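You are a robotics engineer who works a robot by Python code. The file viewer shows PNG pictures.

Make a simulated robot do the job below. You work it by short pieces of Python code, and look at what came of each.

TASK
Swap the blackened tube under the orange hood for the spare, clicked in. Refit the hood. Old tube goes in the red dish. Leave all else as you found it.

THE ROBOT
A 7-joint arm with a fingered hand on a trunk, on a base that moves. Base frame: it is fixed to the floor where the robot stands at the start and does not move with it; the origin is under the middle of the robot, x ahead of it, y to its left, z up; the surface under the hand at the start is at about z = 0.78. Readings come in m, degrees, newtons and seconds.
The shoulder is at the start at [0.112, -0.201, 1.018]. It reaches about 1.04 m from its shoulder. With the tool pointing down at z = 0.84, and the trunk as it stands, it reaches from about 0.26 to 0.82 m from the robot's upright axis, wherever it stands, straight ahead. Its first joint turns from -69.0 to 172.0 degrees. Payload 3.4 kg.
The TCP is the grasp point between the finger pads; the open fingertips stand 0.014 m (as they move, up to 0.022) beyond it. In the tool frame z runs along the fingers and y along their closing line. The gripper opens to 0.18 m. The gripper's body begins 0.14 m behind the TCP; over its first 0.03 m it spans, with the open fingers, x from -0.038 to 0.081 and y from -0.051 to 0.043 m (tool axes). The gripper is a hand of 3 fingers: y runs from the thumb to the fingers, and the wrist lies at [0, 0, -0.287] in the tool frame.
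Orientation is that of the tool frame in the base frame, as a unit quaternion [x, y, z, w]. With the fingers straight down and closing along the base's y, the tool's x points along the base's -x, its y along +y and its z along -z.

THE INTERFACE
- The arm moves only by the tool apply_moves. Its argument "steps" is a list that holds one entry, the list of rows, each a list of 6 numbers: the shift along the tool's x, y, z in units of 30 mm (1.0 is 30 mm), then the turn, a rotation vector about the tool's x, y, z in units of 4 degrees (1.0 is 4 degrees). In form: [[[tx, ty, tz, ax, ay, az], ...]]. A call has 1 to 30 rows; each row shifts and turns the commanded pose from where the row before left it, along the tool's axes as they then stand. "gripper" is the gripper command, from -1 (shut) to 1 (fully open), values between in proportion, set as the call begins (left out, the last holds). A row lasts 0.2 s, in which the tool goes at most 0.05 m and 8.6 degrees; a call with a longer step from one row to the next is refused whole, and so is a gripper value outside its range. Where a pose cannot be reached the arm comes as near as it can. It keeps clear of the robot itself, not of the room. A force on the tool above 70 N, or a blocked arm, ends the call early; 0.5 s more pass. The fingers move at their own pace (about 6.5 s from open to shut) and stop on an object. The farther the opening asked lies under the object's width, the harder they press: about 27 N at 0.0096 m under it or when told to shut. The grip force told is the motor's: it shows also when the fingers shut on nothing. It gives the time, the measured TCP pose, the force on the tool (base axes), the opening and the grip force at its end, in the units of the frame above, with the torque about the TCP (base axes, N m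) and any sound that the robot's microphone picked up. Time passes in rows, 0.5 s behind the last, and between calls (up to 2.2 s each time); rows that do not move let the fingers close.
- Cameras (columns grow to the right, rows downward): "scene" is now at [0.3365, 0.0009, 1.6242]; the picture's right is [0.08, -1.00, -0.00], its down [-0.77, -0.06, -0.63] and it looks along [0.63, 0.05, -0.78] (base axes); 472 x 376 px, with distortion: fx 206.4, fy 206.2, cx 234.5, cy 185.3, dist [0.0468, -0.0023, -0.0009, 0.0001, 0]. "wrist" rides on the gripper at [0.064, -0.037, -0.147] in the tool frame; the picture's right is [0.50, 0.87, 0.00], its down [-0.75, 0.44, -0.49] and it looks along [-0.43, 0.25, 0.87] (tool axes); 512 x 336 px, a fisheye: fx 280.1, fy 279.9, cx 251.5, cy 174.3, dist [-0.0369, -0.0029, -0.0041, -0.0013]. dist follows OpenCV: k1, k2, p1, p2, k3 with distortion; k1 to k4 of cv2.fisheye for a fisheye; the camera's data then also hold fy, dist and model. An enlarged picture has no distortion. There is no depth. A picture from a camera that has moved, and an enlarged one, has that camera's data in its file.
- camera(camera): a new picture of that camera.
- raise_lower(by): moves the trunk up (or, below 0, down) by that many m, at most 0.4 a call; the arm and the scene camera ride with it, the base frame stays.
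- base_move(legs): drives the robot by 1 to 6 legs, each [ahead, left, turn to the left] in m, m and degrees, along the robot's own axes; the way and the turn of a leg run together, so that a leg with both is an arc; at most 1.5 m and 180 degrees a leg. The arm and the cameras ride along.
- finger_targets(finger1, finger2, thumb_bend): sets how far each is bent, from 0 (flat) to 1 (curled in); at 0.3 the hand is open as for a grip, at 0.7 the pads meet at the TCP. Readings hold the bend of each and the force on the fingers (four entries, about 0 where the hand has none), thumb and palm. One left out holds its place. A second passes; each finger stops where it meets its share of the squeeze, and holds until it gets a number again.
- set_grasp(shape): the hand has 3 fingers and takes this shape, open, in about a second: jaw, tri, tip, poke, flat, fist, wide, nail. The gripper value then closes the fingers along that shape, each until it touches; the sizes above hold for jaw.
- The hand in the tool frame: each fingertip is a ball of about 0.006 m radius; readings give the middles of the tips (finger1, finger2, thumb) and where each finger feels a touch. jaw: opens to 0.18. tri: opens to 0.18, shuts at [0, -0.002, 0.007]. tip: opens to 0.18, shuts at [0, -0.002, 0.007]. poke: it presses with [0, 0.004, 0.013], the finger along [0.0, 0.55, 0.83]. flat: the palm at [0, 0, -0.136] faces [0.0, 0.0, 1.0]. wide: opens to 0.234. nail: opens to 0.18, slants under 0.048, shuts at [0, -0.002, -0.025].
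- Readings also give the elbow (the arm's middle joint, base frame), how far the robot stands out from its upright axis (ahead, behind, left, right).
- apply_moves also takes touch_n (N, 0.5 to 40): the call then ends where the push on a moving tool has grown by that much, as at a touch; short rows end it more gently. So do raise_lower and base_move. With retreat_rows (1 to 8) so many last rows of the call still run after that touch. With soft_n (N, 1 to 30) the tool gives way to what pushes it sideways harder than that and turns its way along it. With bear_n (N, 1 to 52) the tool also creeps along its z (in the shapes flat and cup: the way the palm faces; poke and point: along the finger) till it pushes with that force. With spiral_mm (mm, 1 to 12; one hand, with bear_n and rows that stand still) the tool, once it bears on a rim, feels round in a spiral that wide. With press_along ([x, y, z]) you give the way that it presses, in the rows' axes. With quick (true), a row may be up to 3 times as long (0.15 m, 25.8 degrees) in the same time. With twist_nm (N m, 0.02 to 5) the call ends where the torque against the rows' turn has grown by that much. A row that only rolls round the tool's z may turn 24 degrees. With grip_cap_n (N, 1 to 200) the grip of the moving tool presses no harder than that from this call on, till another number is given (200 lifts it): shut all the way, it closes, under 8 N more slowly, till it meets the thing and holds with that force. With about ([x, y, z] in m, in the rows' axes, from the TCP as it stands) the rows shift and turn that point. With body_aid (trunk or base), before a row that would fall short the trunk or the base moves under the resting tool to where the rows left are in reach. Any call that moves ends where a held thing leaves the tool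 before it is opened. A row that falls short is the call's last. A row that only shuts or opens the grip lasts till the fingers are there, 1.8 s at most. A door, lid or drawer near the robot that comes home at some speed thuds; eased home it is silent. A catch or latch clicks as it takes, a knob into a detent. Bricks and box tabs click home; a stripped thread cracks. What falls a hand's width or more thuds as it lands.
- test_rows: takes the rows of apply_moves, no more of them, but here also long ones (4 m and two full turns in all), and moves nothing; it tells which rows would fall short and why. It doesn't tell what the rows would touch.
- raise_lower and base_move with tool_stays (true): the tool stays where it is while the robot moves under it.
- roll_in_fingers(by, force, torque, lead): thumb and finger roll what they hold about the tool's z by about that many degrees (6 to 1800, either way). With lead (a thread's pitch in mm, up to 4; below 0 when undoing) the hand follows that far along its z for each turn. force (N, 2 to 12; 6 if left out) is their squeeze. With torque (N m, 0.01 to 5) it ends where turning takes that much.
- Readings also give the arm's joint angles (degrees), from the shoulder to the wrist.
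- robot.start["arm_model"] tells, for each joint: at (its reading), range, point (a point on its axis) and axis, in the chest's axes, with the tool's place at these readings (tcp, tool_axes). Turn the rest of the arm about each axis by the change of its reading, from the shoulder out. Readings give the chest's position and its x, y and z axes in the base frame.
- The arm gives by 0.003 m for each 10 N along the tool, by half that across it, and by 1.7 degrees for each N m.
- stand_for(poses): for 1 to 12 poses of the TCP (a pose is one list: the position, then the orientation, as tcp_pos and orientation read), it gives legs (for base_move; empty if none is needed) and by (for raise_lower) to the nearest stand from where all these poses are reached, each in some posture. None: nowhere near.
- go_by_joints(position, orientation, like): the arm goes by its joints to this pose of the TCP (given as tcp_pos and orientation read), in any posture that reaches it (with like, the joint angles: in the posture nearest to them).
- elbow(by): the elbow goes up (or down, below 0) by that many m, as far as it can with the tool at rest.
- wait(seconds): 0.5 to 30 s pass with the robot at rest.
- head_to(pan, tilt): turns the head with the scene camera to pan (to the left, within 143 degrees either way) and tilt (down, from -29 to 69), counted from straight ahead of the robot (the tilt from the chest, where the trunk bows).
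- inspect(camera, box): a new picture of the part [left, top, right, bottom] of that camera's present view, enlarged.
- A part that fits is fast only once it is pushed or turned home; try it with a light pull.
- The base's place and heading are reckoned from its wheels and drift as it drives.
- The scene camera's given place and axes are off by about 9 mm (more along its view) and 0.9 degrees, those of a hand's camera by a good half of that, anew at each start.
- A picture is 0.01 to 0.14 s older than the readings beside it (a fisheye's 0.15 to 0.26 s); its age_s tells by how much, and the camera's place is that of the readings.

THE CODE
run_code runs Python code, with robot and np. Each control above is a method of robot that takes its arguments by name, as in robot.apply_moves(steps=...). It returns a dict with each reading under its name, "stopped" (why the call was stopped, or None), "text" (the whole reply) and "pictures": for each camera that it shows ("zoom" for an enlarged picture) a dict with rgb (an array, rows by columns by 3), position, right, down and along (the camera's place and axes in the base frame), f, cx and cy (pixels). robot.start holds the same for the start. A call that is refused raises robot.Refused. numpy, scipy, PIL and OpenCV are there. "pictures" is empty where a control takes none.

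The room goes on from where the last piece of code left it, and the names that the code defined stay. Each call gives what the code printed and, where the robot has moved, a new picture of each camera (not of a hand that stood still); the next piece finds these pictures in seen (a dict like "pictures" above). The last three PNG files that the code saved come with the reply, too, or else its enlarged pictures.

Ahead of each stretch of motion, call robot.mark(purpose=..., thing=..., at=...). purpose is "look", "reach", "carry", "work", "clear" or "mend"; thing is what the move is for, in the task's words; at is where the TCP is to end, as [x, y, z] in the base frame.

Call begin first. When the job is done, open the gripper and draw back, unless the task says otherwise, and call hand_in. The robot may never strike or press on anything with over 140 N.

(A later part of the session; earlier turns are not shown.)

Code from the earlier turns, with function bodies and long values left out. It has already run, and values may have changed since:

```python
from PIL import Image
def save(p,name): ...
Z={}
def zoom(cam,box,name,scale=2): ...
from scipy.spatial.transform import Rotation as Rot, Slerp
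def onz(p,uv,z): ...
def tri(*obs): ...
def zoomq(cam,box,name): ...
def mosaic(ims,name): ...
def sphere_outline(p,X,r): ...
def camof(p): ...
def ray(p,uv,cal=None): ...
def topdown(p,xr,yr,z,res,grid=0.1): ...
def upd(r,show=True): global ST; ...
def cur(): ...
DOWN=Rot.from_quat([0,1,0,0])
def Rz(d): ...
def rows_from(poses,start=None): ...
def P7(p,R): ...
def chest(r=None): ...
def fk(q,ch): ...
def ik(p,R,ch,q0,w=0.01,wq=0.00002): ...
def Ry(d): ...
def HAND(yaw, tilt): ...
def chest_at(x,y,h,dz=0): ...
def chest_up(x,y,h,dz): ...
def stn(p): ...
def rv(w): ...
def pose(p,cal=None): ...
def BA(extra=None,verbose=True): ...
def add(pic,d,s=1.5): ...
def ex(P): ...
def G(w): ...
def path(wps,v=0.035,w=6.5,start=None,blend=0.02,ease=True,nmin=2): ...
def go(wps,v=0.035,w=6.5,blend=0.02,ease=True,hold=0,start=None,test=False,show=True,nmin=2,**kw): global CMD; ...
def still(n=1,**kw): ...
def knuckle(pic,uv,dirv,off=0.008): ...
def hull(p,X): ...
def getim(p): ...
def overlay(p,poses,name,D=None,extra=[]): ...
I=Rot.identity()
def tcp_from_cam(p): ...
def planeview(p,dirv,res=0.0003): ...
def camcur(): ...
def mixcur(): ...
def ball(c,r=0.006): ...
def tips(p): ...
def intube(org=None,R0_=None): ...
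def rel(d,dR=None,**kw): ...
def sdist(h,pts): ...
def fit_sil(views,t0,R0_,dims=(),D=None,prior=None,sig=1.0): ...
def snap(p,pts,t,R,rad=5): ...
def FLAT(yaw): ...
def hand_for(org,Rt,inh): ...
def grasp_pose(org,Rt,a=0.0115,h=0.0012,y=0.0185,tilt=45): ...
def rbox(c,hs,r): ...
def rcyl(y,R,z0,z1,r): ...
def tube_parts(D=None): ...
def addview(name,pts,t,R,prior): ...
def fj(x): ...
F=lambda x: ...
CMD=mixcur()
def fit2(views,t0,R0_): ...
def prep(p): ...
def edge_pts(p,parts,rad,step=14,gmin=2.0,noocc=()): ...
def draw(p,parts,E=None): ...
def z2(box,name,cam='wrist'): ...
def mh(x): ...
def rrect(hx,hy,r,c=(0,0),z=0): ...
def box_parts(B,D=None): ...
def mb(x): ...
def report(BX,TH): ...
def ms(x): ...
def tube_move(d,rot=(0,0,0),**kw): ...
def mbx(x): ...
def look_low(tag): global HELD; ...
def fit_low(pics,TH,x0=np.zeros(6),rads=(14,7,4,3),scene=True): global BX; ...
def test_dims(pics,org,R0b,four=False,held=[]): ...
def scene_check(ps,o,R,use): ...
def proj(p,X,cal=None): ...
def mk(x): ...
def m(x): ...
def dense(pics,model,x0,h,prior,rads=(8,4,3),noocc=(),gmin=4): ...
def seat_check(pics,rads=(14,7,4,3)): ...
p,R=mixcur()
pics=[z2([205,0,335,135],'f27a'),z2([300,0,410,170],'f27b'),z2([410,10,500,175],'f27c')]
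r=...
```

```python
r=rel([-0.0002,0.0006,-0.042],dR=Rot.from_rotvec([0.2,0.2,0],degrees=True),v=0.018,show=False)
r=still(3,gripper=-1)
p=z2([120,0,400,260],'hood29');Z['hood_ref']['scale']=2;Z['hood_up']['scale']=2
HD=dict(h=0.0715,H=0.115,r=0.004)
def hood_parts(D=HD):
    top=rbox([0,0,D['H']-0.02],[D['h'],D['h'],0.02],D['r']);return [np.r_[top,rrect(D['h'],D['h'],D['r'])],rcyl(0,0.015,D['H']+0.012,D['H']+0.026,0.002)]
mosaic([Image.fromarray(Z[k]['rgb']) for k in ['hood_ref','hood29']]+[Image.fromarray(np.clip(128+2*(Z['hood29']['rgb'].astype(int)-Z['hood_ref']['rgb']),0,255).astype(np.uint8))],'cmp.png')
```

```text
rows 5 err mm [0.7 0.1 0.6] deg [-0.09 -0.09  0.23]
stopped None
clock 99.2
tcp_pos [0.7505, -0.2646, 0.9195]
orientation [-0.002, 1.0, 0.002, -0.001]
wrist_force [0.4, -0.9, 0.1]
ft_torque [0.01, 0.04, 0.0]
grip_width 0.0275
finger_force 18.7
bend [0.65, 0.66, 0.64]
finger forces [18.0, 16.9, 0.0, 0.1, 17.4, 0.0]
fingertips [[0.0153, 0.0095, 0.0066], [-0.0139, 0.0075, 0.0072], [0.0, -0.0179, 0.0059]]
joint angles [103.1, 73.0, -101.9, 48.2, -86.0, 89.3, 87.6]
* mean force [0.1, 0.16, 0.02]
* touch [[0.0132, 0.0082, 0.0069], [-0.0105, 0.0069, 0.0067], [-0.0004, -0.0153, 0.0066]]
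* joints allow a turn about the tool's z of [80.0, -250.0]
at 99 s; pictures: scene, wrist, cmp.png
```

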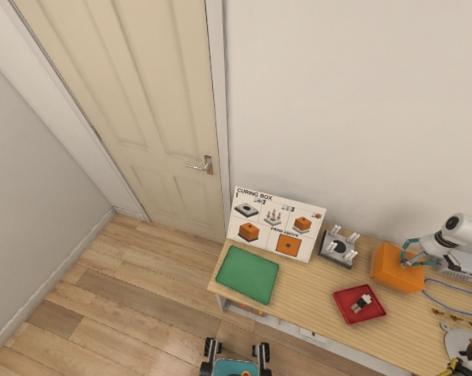

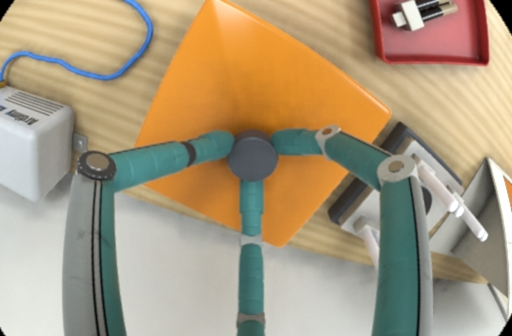

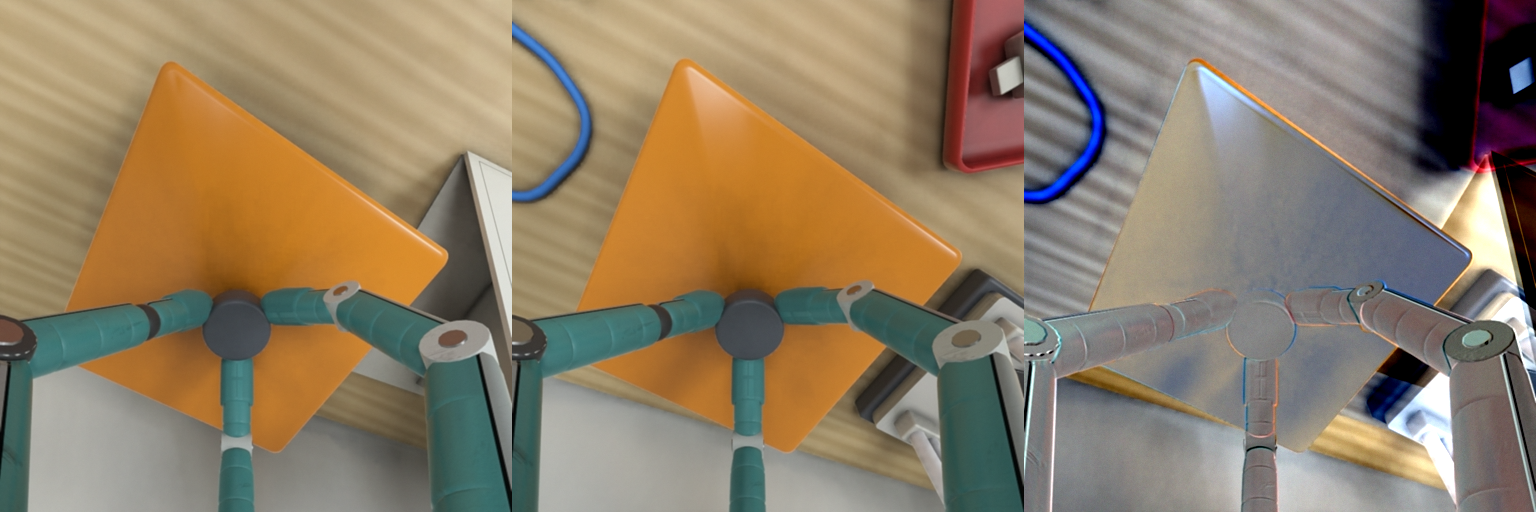

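```python
robot.mark(purpose="carry",thing="orange hood",at=[0.7503,-0.0352,0.944])
wps=[([0.7505,-0.262,1.0],DOWN),([0.7505,-0.22,1.069],DOWN),([0.7503,-0.0352,1.067],DOWN)]
st=mixcur()
r=go(wps,start=st,v=0.028,blend=0.015,hold=1)
p=z2([120,0,400,260],'hood30');ps=zoom('scene',[310,195,390,275],'hood30s')
def fit_hood(pics,t0,R0_,free=False,prior=None,rads=(14,7,4,3)):
    def m(x):
        D=dict(HD)
        if free: D.update(h=HD['h']+x[6],H=HD['H']+x[7],r=HD['r']+x[8])
        R=Rot.from_rotvec(x[3:6])*R0_;return [t0+x[:3]+R.apply(X) for X in hood_parts(D)]
    n=9 if free else 6
    x,sd,E=dense(pics,m,np.zeros(n),([1e-5]*3+[2e-4]*3+[1e-5]*3)[:n],(prior or [.005]*3+[.05]*3+[.003]*3)[:n],rads=rads,noocc=(0,))
    print(t0+x[:3],(Rot.from_rotvec(x[3:6])*R0_).as_rotvec(degrees=True),x[6:]*1000,'sd',sd[:3]*1000,np.degrees(sd[3:6]))
    return (t0+x[:3],Rot.from_rotvec(x[3:6])*R0_),x,m(x),E
H0,x,P,E=fit_hood([Z['hoodw1'],Z['hoodw2'],Z['hoods1']],np.array([0.7505,-0.035,0.803]),I,True,[.003]*3+[.001,.001,.01]+[.003]*3)
HD.update(h=HD['h']+x[6],H=HD['H']+x[7],r=HD['r']+x[8]);print(HD)
draw(Z['hoodw1'],P,E[0]).save('o1.png')
HI_={}
for k,dz in [('hood_ref',0),('hood_up',0.125),('hood30',0.123)]:
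    T,x,P,E=fit_hood([Z[k]],H0[0]+[0,0,dz],I);th,Rh=tcp_from_cam(Z[k]);HI_[k]=(Rh.inv().apply(T[0]-th),Rh.inv()*T[1])
    print(k,'in hand',DOWN.apply(HI_[k][0])*1000,(DOWN*HI_[k][1]).as_rotvec(degrees=True),'tcp',th)
```

```text
stopped None
clock 102.7
tcp_pos [0.7517, -0.0334, 1.0663]
orientation [0.004, 1.0, 0.0, -0.001]
wrist_force [-0.3, -0.5, -2.0]
ft_torque [0.0, 0.02, -0.02]
grip_width 0.0277
finger_force 26.6
bend [0.65, 0.66, 0.64]
finger forces [26.4, 24.7, 0.1, 0.0, 23.5, 0.0]
fingertips [[0.016, 0.0103, 0.0065], [-0.0145, 0.0093, 0.006], [-0.0006, -0.017, 0.0052]]
joint angles [114.2, 57.0, -98.1, 58.5, -85.6, 103.3, 114.3]
* touch [[0.0133, 0.0088, 0.007], [-0.011, 0.0064, 0.0068], [0.0003, -0.0141, 0.0051]]
* joints allow a turn about the tool's z of [60.0, -280.0]
rows 16 err mm [ 1.4  1.8 -0.7] deg [ 0.    0.11 -0.46]
hood30s {'position': array([0.1177, 0.208 , 1.8195]), 'right': array([ 0.4604, -0.8877, -0.0064]), 'down': array([-0.6903, -0.3535, -0.6313]), 'along': array([ 0.5581,  0.2951, -0.7755]), 'f': 982.0, 'cx': -302.4, 'cy': -45.6, 'age_s': 0.027, 'rgb': (376, 472, 3), 'scale': 2}
n 432 med 0.509
[ 0.7509 -0.035   0.8038] [ 0.0466  0.0659 -0.0722] [0.555  0.2758 0.8814] sd [0.0895 0.0545 0.0993] [0.0276 0.0373 0.0265]
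{'h': np.float64(0.07205496509887103), 'H': np.float64(0.11527578463365269), 'r': np.float64(0.004881424320220451)}
n 148 med 0.242
[ 0.7507 -0.0342  0.8037] [ 0.2662 -0.2073 -0.0972] [] sd [0.1457 0.1847 0.0707] [0.1135 0.0782 0.0316]
hood_ref in hand [   1.2542    0.9372 -139.3514] [ 0.1958 -0.2322  0.0066] tcp [ 0.7495 -0.0353  0.943 ]
n 150 med 0.249
[ 0.7508 -0.0379  0.9291] [-1.5332 -0.3326 -0.1264] [] sd [0.1366 0.1754 0.0742] [0.1048 0.0743 0.033 ]
hood_up in hand [   1.4858   -2.2258 -139.2862] [-1.4834 -0.3757 -0.0359] tcp [ 0.7495 -0.0355  1.0684]
n 151 med 0.267
[ 0.7529 -0.0379  0.9266] [-2.0558 -0.4468 -1.1807] [] sd [0.1384 0.1762 0.0765] [0.1047 0.0754 0.0318]
hood30 in hand [   1.1091   -3.4768 -138.5391] [-2.066  -0.5007 -0.8223] tcp [ 0.7519 -0.0345  1.0652]
at 103 s; pictures: scene, wrist, hood30s.png, o1.png
```

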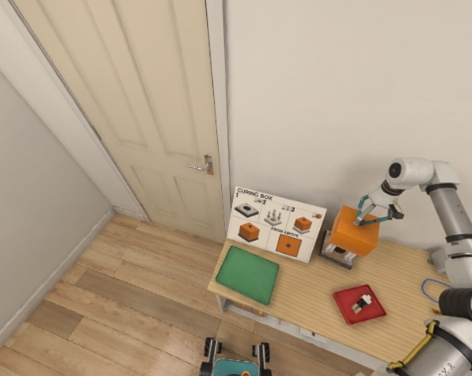

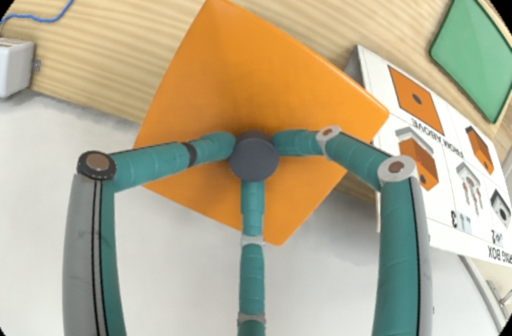

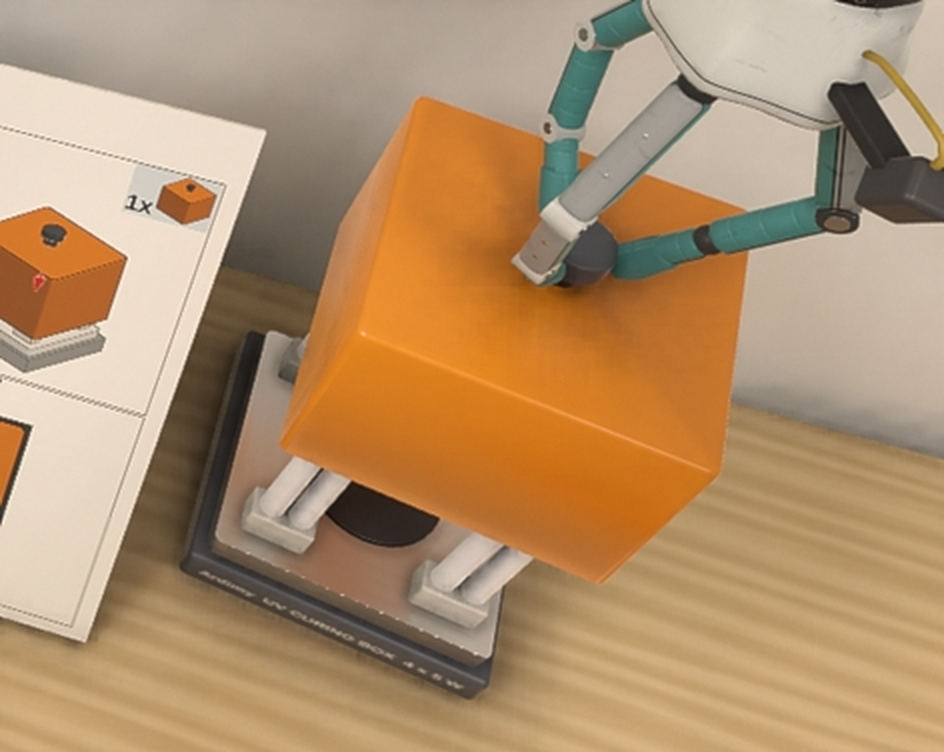

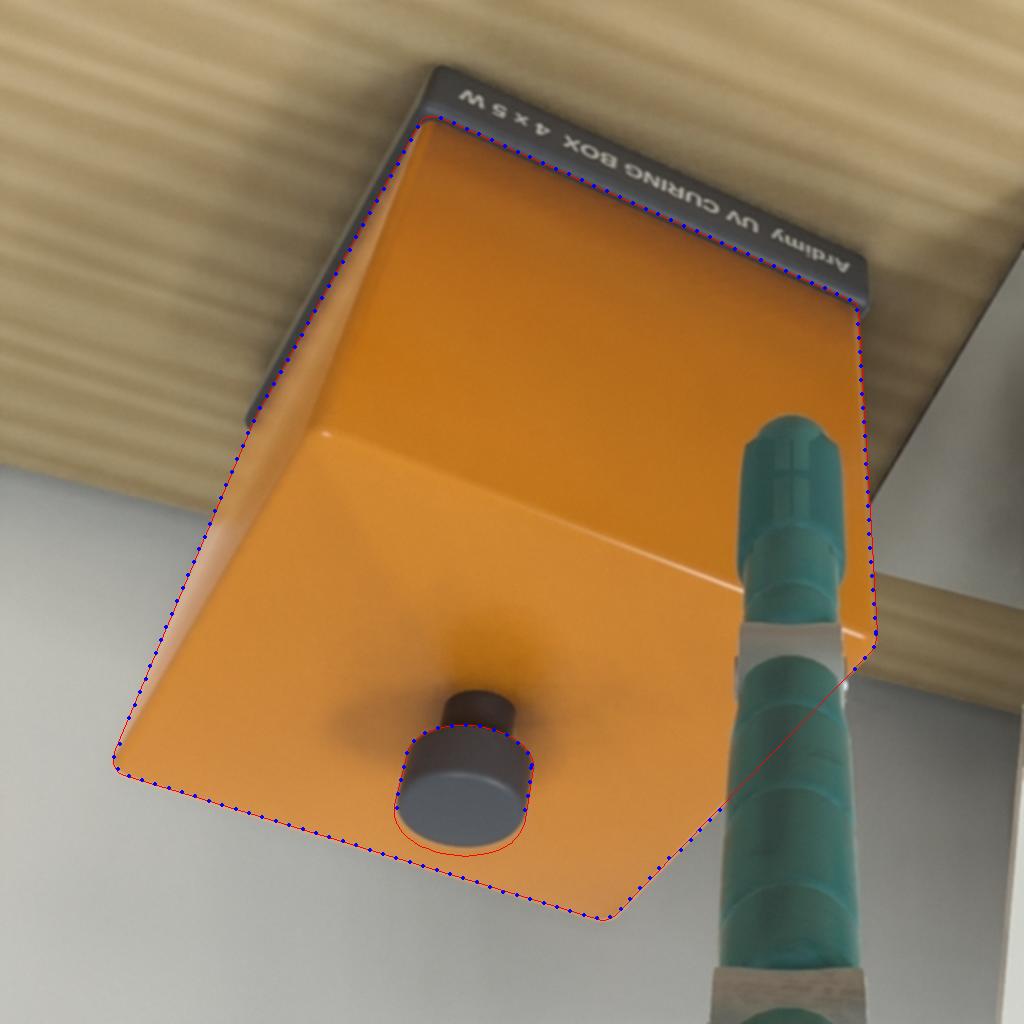

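```python
def hood_parts(D=HD):
    top=rbox([0,0,D['H']-0.02],[D['h'],D['h'],0.02],D['r']);return [np.r_[top,rrect(D['h'],D['h'],D['r'])],rcyl(0,0.015,D['H']+0.0115,D['H']+0.024,0.002)]
TT={}
for k,dz in [('hood_ref',0),('hood30',0.123)]:
    T,x,P,E=fit_hood([Z[k]],H0[0]+[0,0,dz],I);th,Rh=tcp_from_cam(Z[k]);HI_[k]=(Rh.inv().apply(T[0]-th),Rh.inv()*T[1]);TT[k]=T
print('scene');fit_hood([Z['hood30s']],*TT['hood30'],prior=[.003,.003,.0005,.03,.03,.03],rads=(7,4,3))
Z['hood_refS']['scale']=2;HS0,_,_,_=fit_hood([Z['hood_refS']],*H0,prior=[.003,.003,.0005,.03,.03,.03],rads=(7,4,3))
HT=(np.array([0.7509,-0.0349,0.8037]),TT['hood_ref'][1])
ph,RH=hand_for(HT[0]+[0,0,0.020],HT[1],HI_['hood30']);print(ph,(RH*DOWN.inv()).as_rotvec(degrees=True))
st=mixcur();print(st[0])
r=go([([ph[0],ph[1],1.04],RH),(ph,RH)],start=st,v=0.016,blend=0.006,hold=2)
p=z2([120,0,400,260],'hood31');ps=z2([310,205,380,280],'hood31s','scene')
T,x,P,E=fit_hood([p],HT[0]+[0,0,0.02],I)
T2,x,P,E=fit_hood([ps],*T,prior=[.003,.003,.0005,.03,.03,.03],rads=(7,4,3));draw(ps,P,E[0]).save('o1.png')
```

```text
n 158 med 0.266
[ 0.7507 -0.0342  0.8037] [ 0.2564 -0.2148 -0.0963] [] sd [0.1444 0.1648 0.0679] [0.0987 0.0776 0.0315]
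n 159 med 0.268
[ 0.7528 -0.038   0.9266] [-2.0868 -0.4204 -1.1829] [] sd [0.1313 0.1602 0.0703] [0.093  0.0713 0.0316]
scene
n 105 med 0.259
[ 0.7539 -0.0375  0.9264] [-2.158  -0.6232 -1.161 ] [] sd [0.3062 0.133  0.3653] [0.0888 0.1765 0.0792]
n 103 med 0.293
[ 0.7529 -0.0353  0.8033] [-0.2973 -0.623  -0.0645] [] sd [0.2914 0.1324 0.4133] [0.0999 0.1795 0.0854]
[ 0.7504 -0.0371  0.9623] [2.3523 0.2561 0.7332]
[ 0.7518 -0.0339  1.0657]
stopped None
clock 105.2
tcp_pos [0.7514, -0.0374, 0.9621]
orientation [-0.006, 1.0, 0.021, -0.001]
wrist_force [0.0, -0.1, -3.1]
ft_torque [-0.02, 0.01, 0.0]
grip_width 0.0277
finger_force 26.7
bend [0.65, 0.66, 0.64]
finger forces [27.1, 24.6, 0.1, 0.1, 22.9, 0.1]
fingertips [[0.016, 0.0103, 0.0065], [-0.0146, 0.0093, 0.0067], [-0.0006, -0.017, 0.0052]]
joint angles [104.1, 61.6, -97.7, 63.6, -84.5, 92.3, 114.0]
* mean force [-0.19, 0.28, -2.54]
* touch [[0.0146, 0.0091, 0.0073], [-0.0111, 0.008, 0.0073], [0.0001, -0.0146, 0.0067]]
* joints allow a turn about the tool's z of [60.0, -280.0]
rows 11 err mm [ 1.  -0.3 -0.2] deg [ 0.05 -0.14 -0.05]
n 159 med 0.306
[ 0.7516 -0.0357  0.8229] [ 0.2355 -0.2575  0.1889] [] sd [0.1437 0.1585 0.0696] [0.0928 0.0777 0.0311]
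n 104 med 0.321
[ 0.7524 -0.036   0.8226] [ 0.0329 -0.6006  0.2377] [] sd [0.2923 0.1369 0.3946] [0.0986 0.1883 0.0822]
at 105 s; pictures: scene, wrist, o1.png
```

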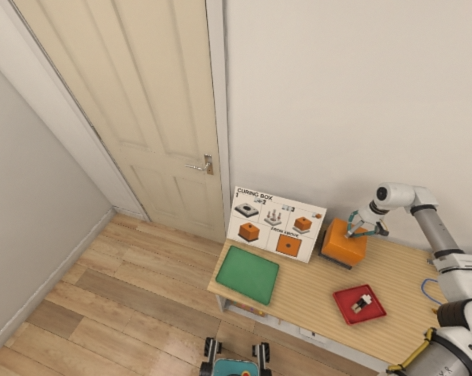

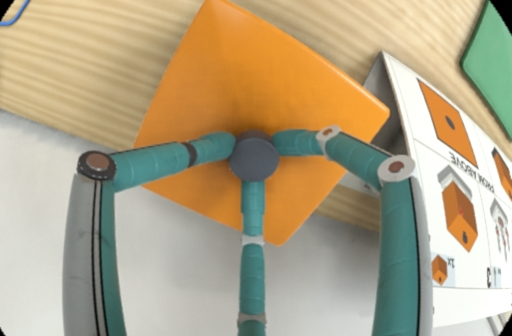

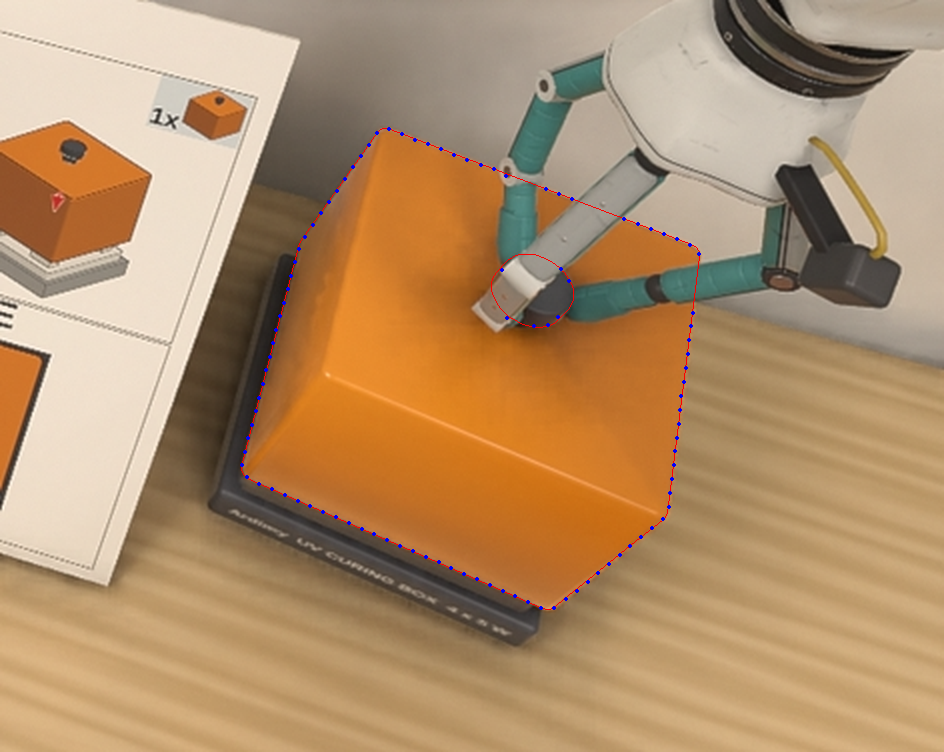

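```python
p,R=CMD;R2=Rz(-0.25)*R
r=go([(p+[0,0.0008,-0.002],R2),(p+[0,0.0008,-0.023],R2)],start=CMD,v=0.002,ease=False,blend=0,touch_n=4);print(r.get('heard'))
p=z2([120,0,400,260],'hood32');ps=z2([310,205,380,280],'hood32s','scene')
th,Rh=tcp_from_cam(p)
T,x,P,E=fit_hood([p],th+Rh.apply(HI_['hood30'][0]),I)
T2,x,P,E=fit_hood([ps],*T,prior=[.003,.003,.0005,.03,.03,.03],rads=(7,4,3))
mosaic([getim(Z['hood_refS']),getim(ps)],'cmp.png')
```

```text
stopped stopped in row 12: the force on the tool changed by as much as was asked; the commanded pose now lies on the row's line, as far along as the tool got
clock 108.4
tcp_pos [0.7511, -0.0347, 0.9431]
orientation [-0.006, 1.0, 0.02, -0.001]
wrist_force [1.6, 0.9, 0.8]
ft_torque [0.01, 0.0, 0.03]
grip_width 0.0275
finger_force 26.9
bend [0.65, 0.66, 0.64]
finger forces [27.5, 25.6, 0.1, 0.0, 21.9, 0.0]
fingertips [[0.016, 0.0103, 0.0065], [-0.0134, 0.0089, 0.0062], [-0.0002, -0.017, 0.006]]
joint angles [102.1, 61.7, -97.7, 63.9, -84.5, 90.3, 114.1]
* touch [[0.0134, 0.0086, 0.0074], [-0.0107, 0.0071, 0.0072], [-0.0001, -0.0144, 0.0053]]
* joints allow a turn about the tool's z of [60.0, -280.0]
* stopped in row 12 the force on the tool changed by as much as was asked; the commanded pose now lies on the row's line, as far along as the tool got
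rows 12 err mm [0.7 1.6 3.8] deg [-0.06 -0.14  0.2 ]
None
n 160 med 0.395
[ 0.7501 -0.0339  0.803 ] [ 0.104  -0.07    0.0192] [] sd [0.1438 0.1638 0.0709] [0.0959 0.0775 0.0313]
n 100 med 0.281
[ 0.7522 -0.0344  0.8028] [-0.0335 -0.264   0.006 ] [] sd [0.2903 0.133  0.4081] [0.1033 0.1829 0.0846]
at 108 s; pictures: scene, wrist, cmp.png
```

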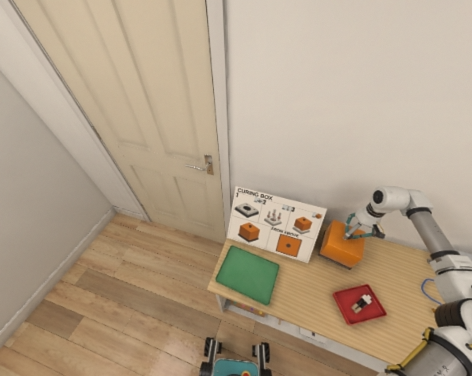

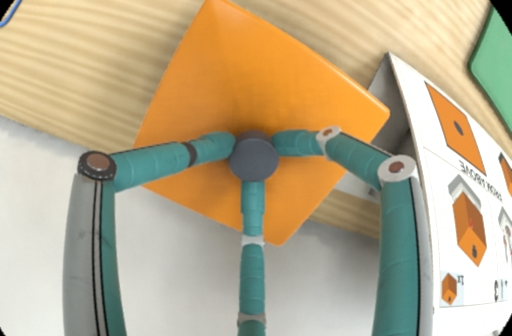

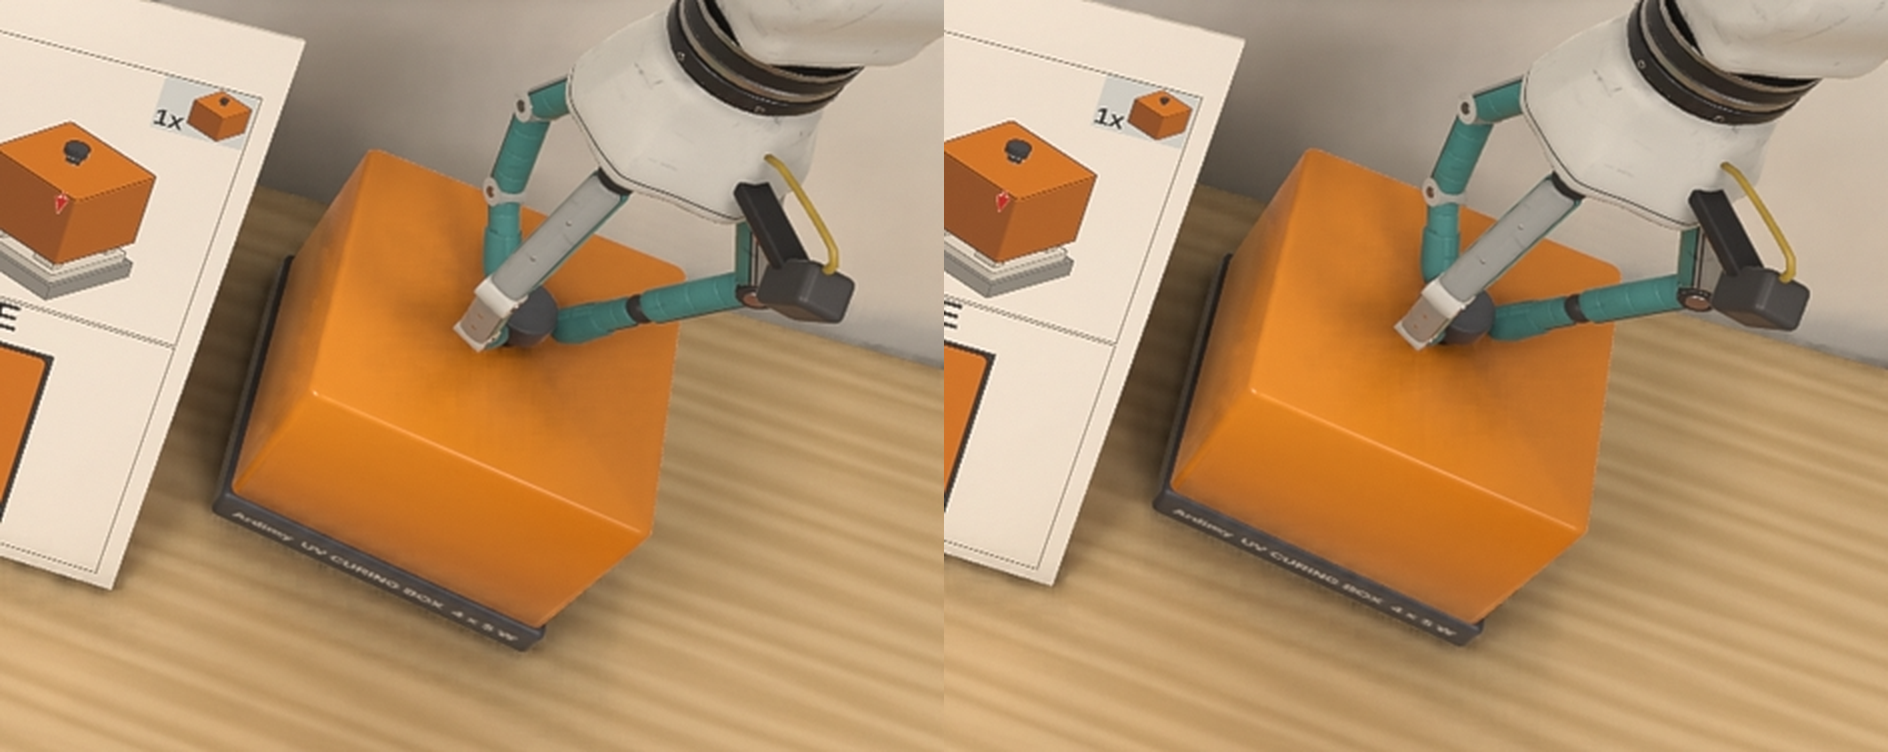

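```python
robot.mark(purpose="clear",thing="orange hood",at=[0.56,-0.16,1.03])
r=upd(robot.apply_moves(steps=[[[0.]*6]],gripper=G(0.05)),False);print(r['finger forces'],r.get('heard'))
p,R=mixcur()
r=go([(p+[0,0,0.045],R),([0.69,-0.075,1.025],DOWN),([0.56,-0.16,1.03],DOWN)],start=(p,R),v=0.025,blend=0.012,gripper=1);print(r.get('heard'))
zoom('wrist',[130,130,370,336],'endw');zoom('scene',[205,175,472,376],'ends');zoom('wrist',[170,0,390,130],'endd',1);
```

```text
[0.0, 0.0, 0.0, 0.1, 0.0, 0.0] None
stopped None
clock 113.1
tcp_pos [0.5583, -0.1589, 1.0311]
orientation [-0.001, 1.0, 0.0, 0.0]
wrist_force [0.3, 0.0, -1.0]
ft_torque [-0.04, 0.03, 0.0]
grip_width 0.18
finger_force 0.0
bend [0.3, 0.3, 0.3]
finger forces [0.0, 0.0, 0.0, 0.0, 0.1, 0.1]
fingertips [[0.083, 0.0472, 0.0078], [-0.084, 0.0477, 0.0082], [0.0005, -0.0957, 0.0071]]
joint angles [112.1, 92.0, -88.5, 99.7, -87.6, 109.4, 120.7]
* joints allow a turn about the tool's z of [50.0, -290.0]
rows 14 err mm [-1.7  1.1  1.1] deg [0.   0.   0.11]
None
endw {'position': array([ 0.4953, -0.1964,  1.1782]), 'right': array([-0.5012,  0.8653, -0.0011]), 'down': array([0.7532, 0.4369, 0.4917]), 'along': array([ 0.426 ,  0.2457, -0.8707]), 'f': 475.6, 'cx': 259.6, 'cy': 123.6, 'age_s': 0.173, 'rgb': (512, 512, 3), 'scale': 2}
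ends {'position': array([0.1146, 0.206 , 1.8197]), 'right': array([ 0.4605, -0.8877, -0.0066]), 'down': array([-0.6892, -0.3528, -0.6329]), 'along': array([ 0.5594,  0.296 , -0.7742]), 'f': 381.9, 'cx': 54.5, 'cy': 30.8, 'age_s': 0.039, 'rgb': (376, 472, 3), 'scale': 2}
endd {'position': array([ 0.4953, -0.1964,  1.1782]), 'right': array([-0.5012,  0.8653, -0.0011]), 'down': array([0.7532, 0.4369, 0.4917]), 'along': array([ 0.426 ,  0.2457, -0.8707]), 'f': 501.9, 'cx': 178.9, 'cy': 505.6, 'age_s': 0.173, 'rgb': (512, 512, 3), 'scale': 1}
at 113 s; pictures: scene, wrist, endw.png, ends.png, endd.png
```

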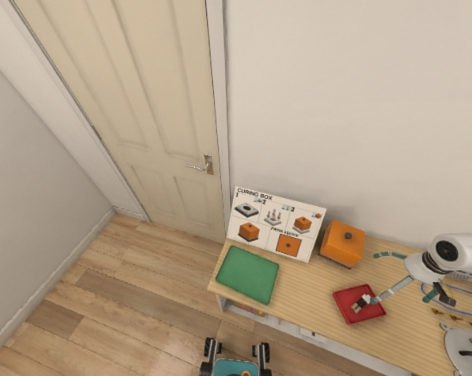

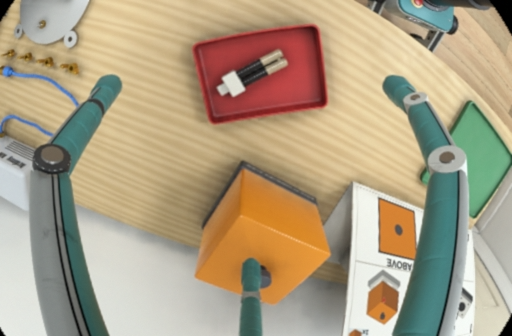

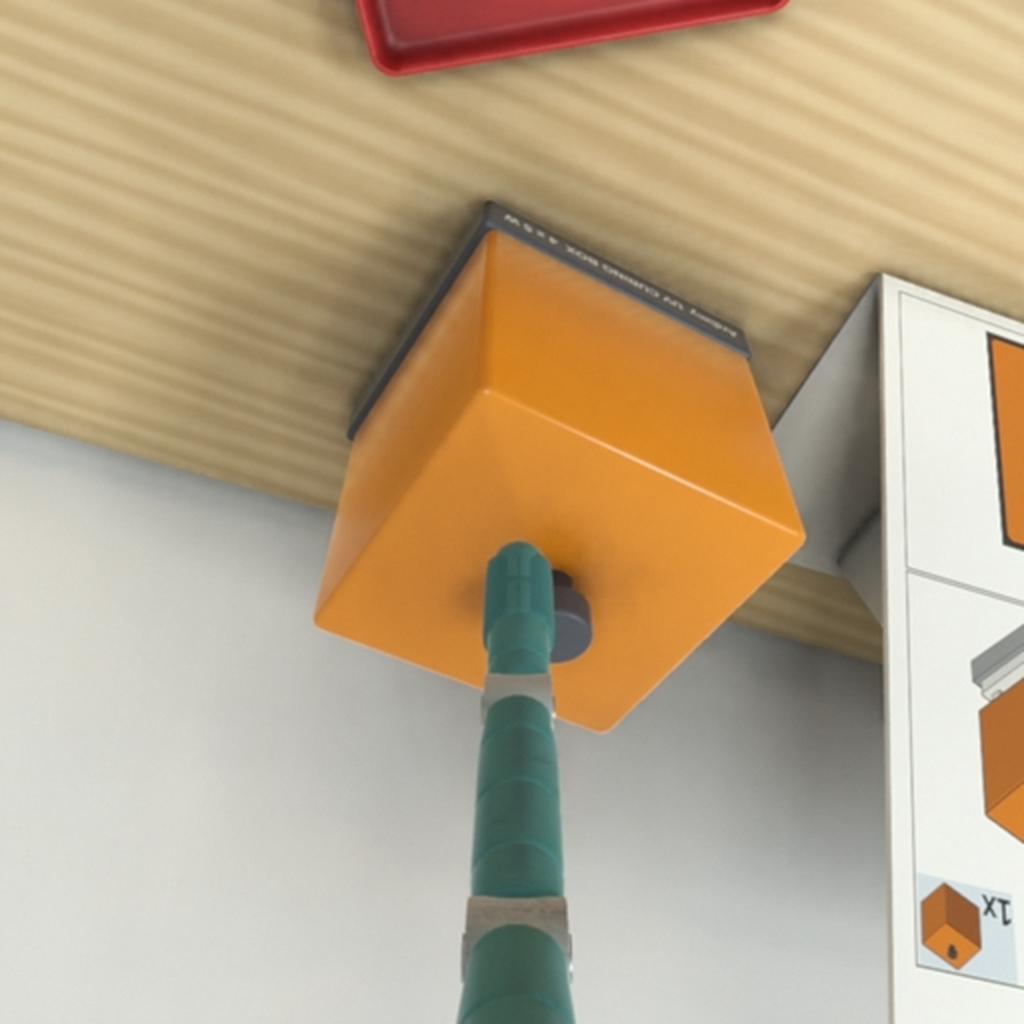

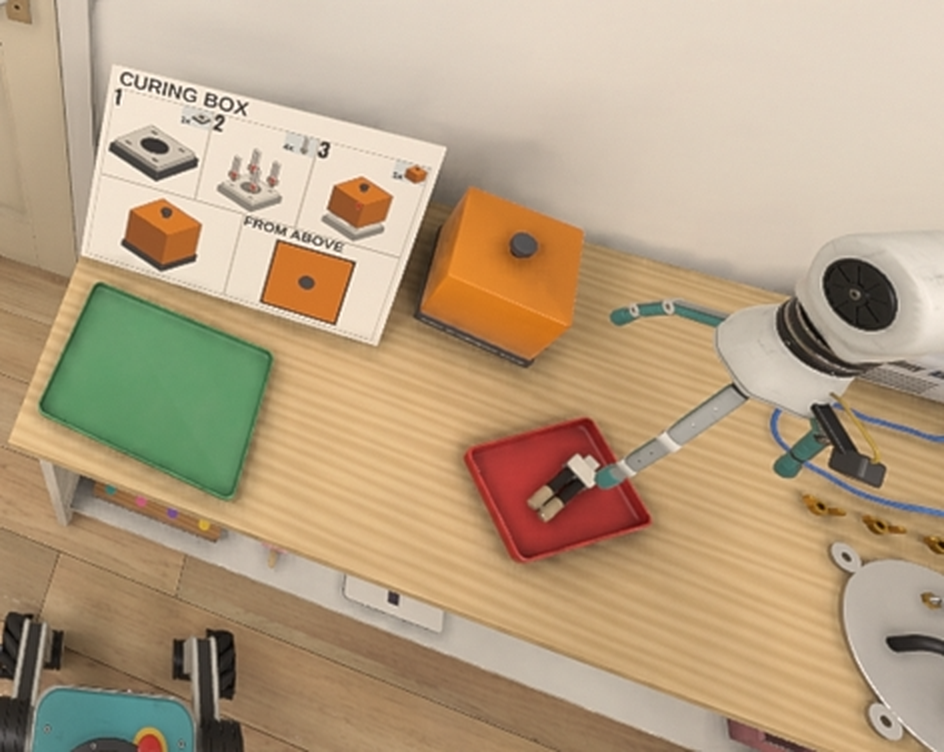

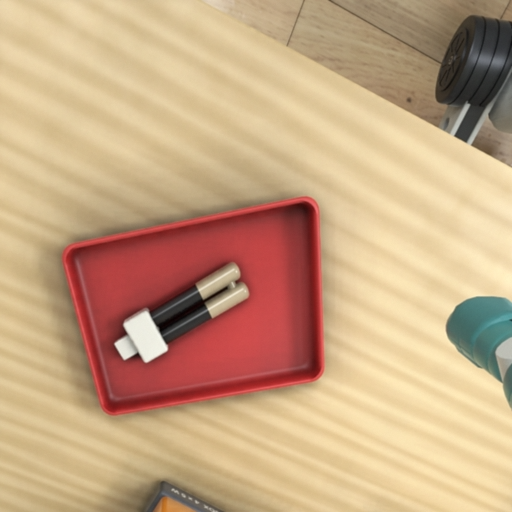

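Request:
hand_in()

```text
Handed in.
```

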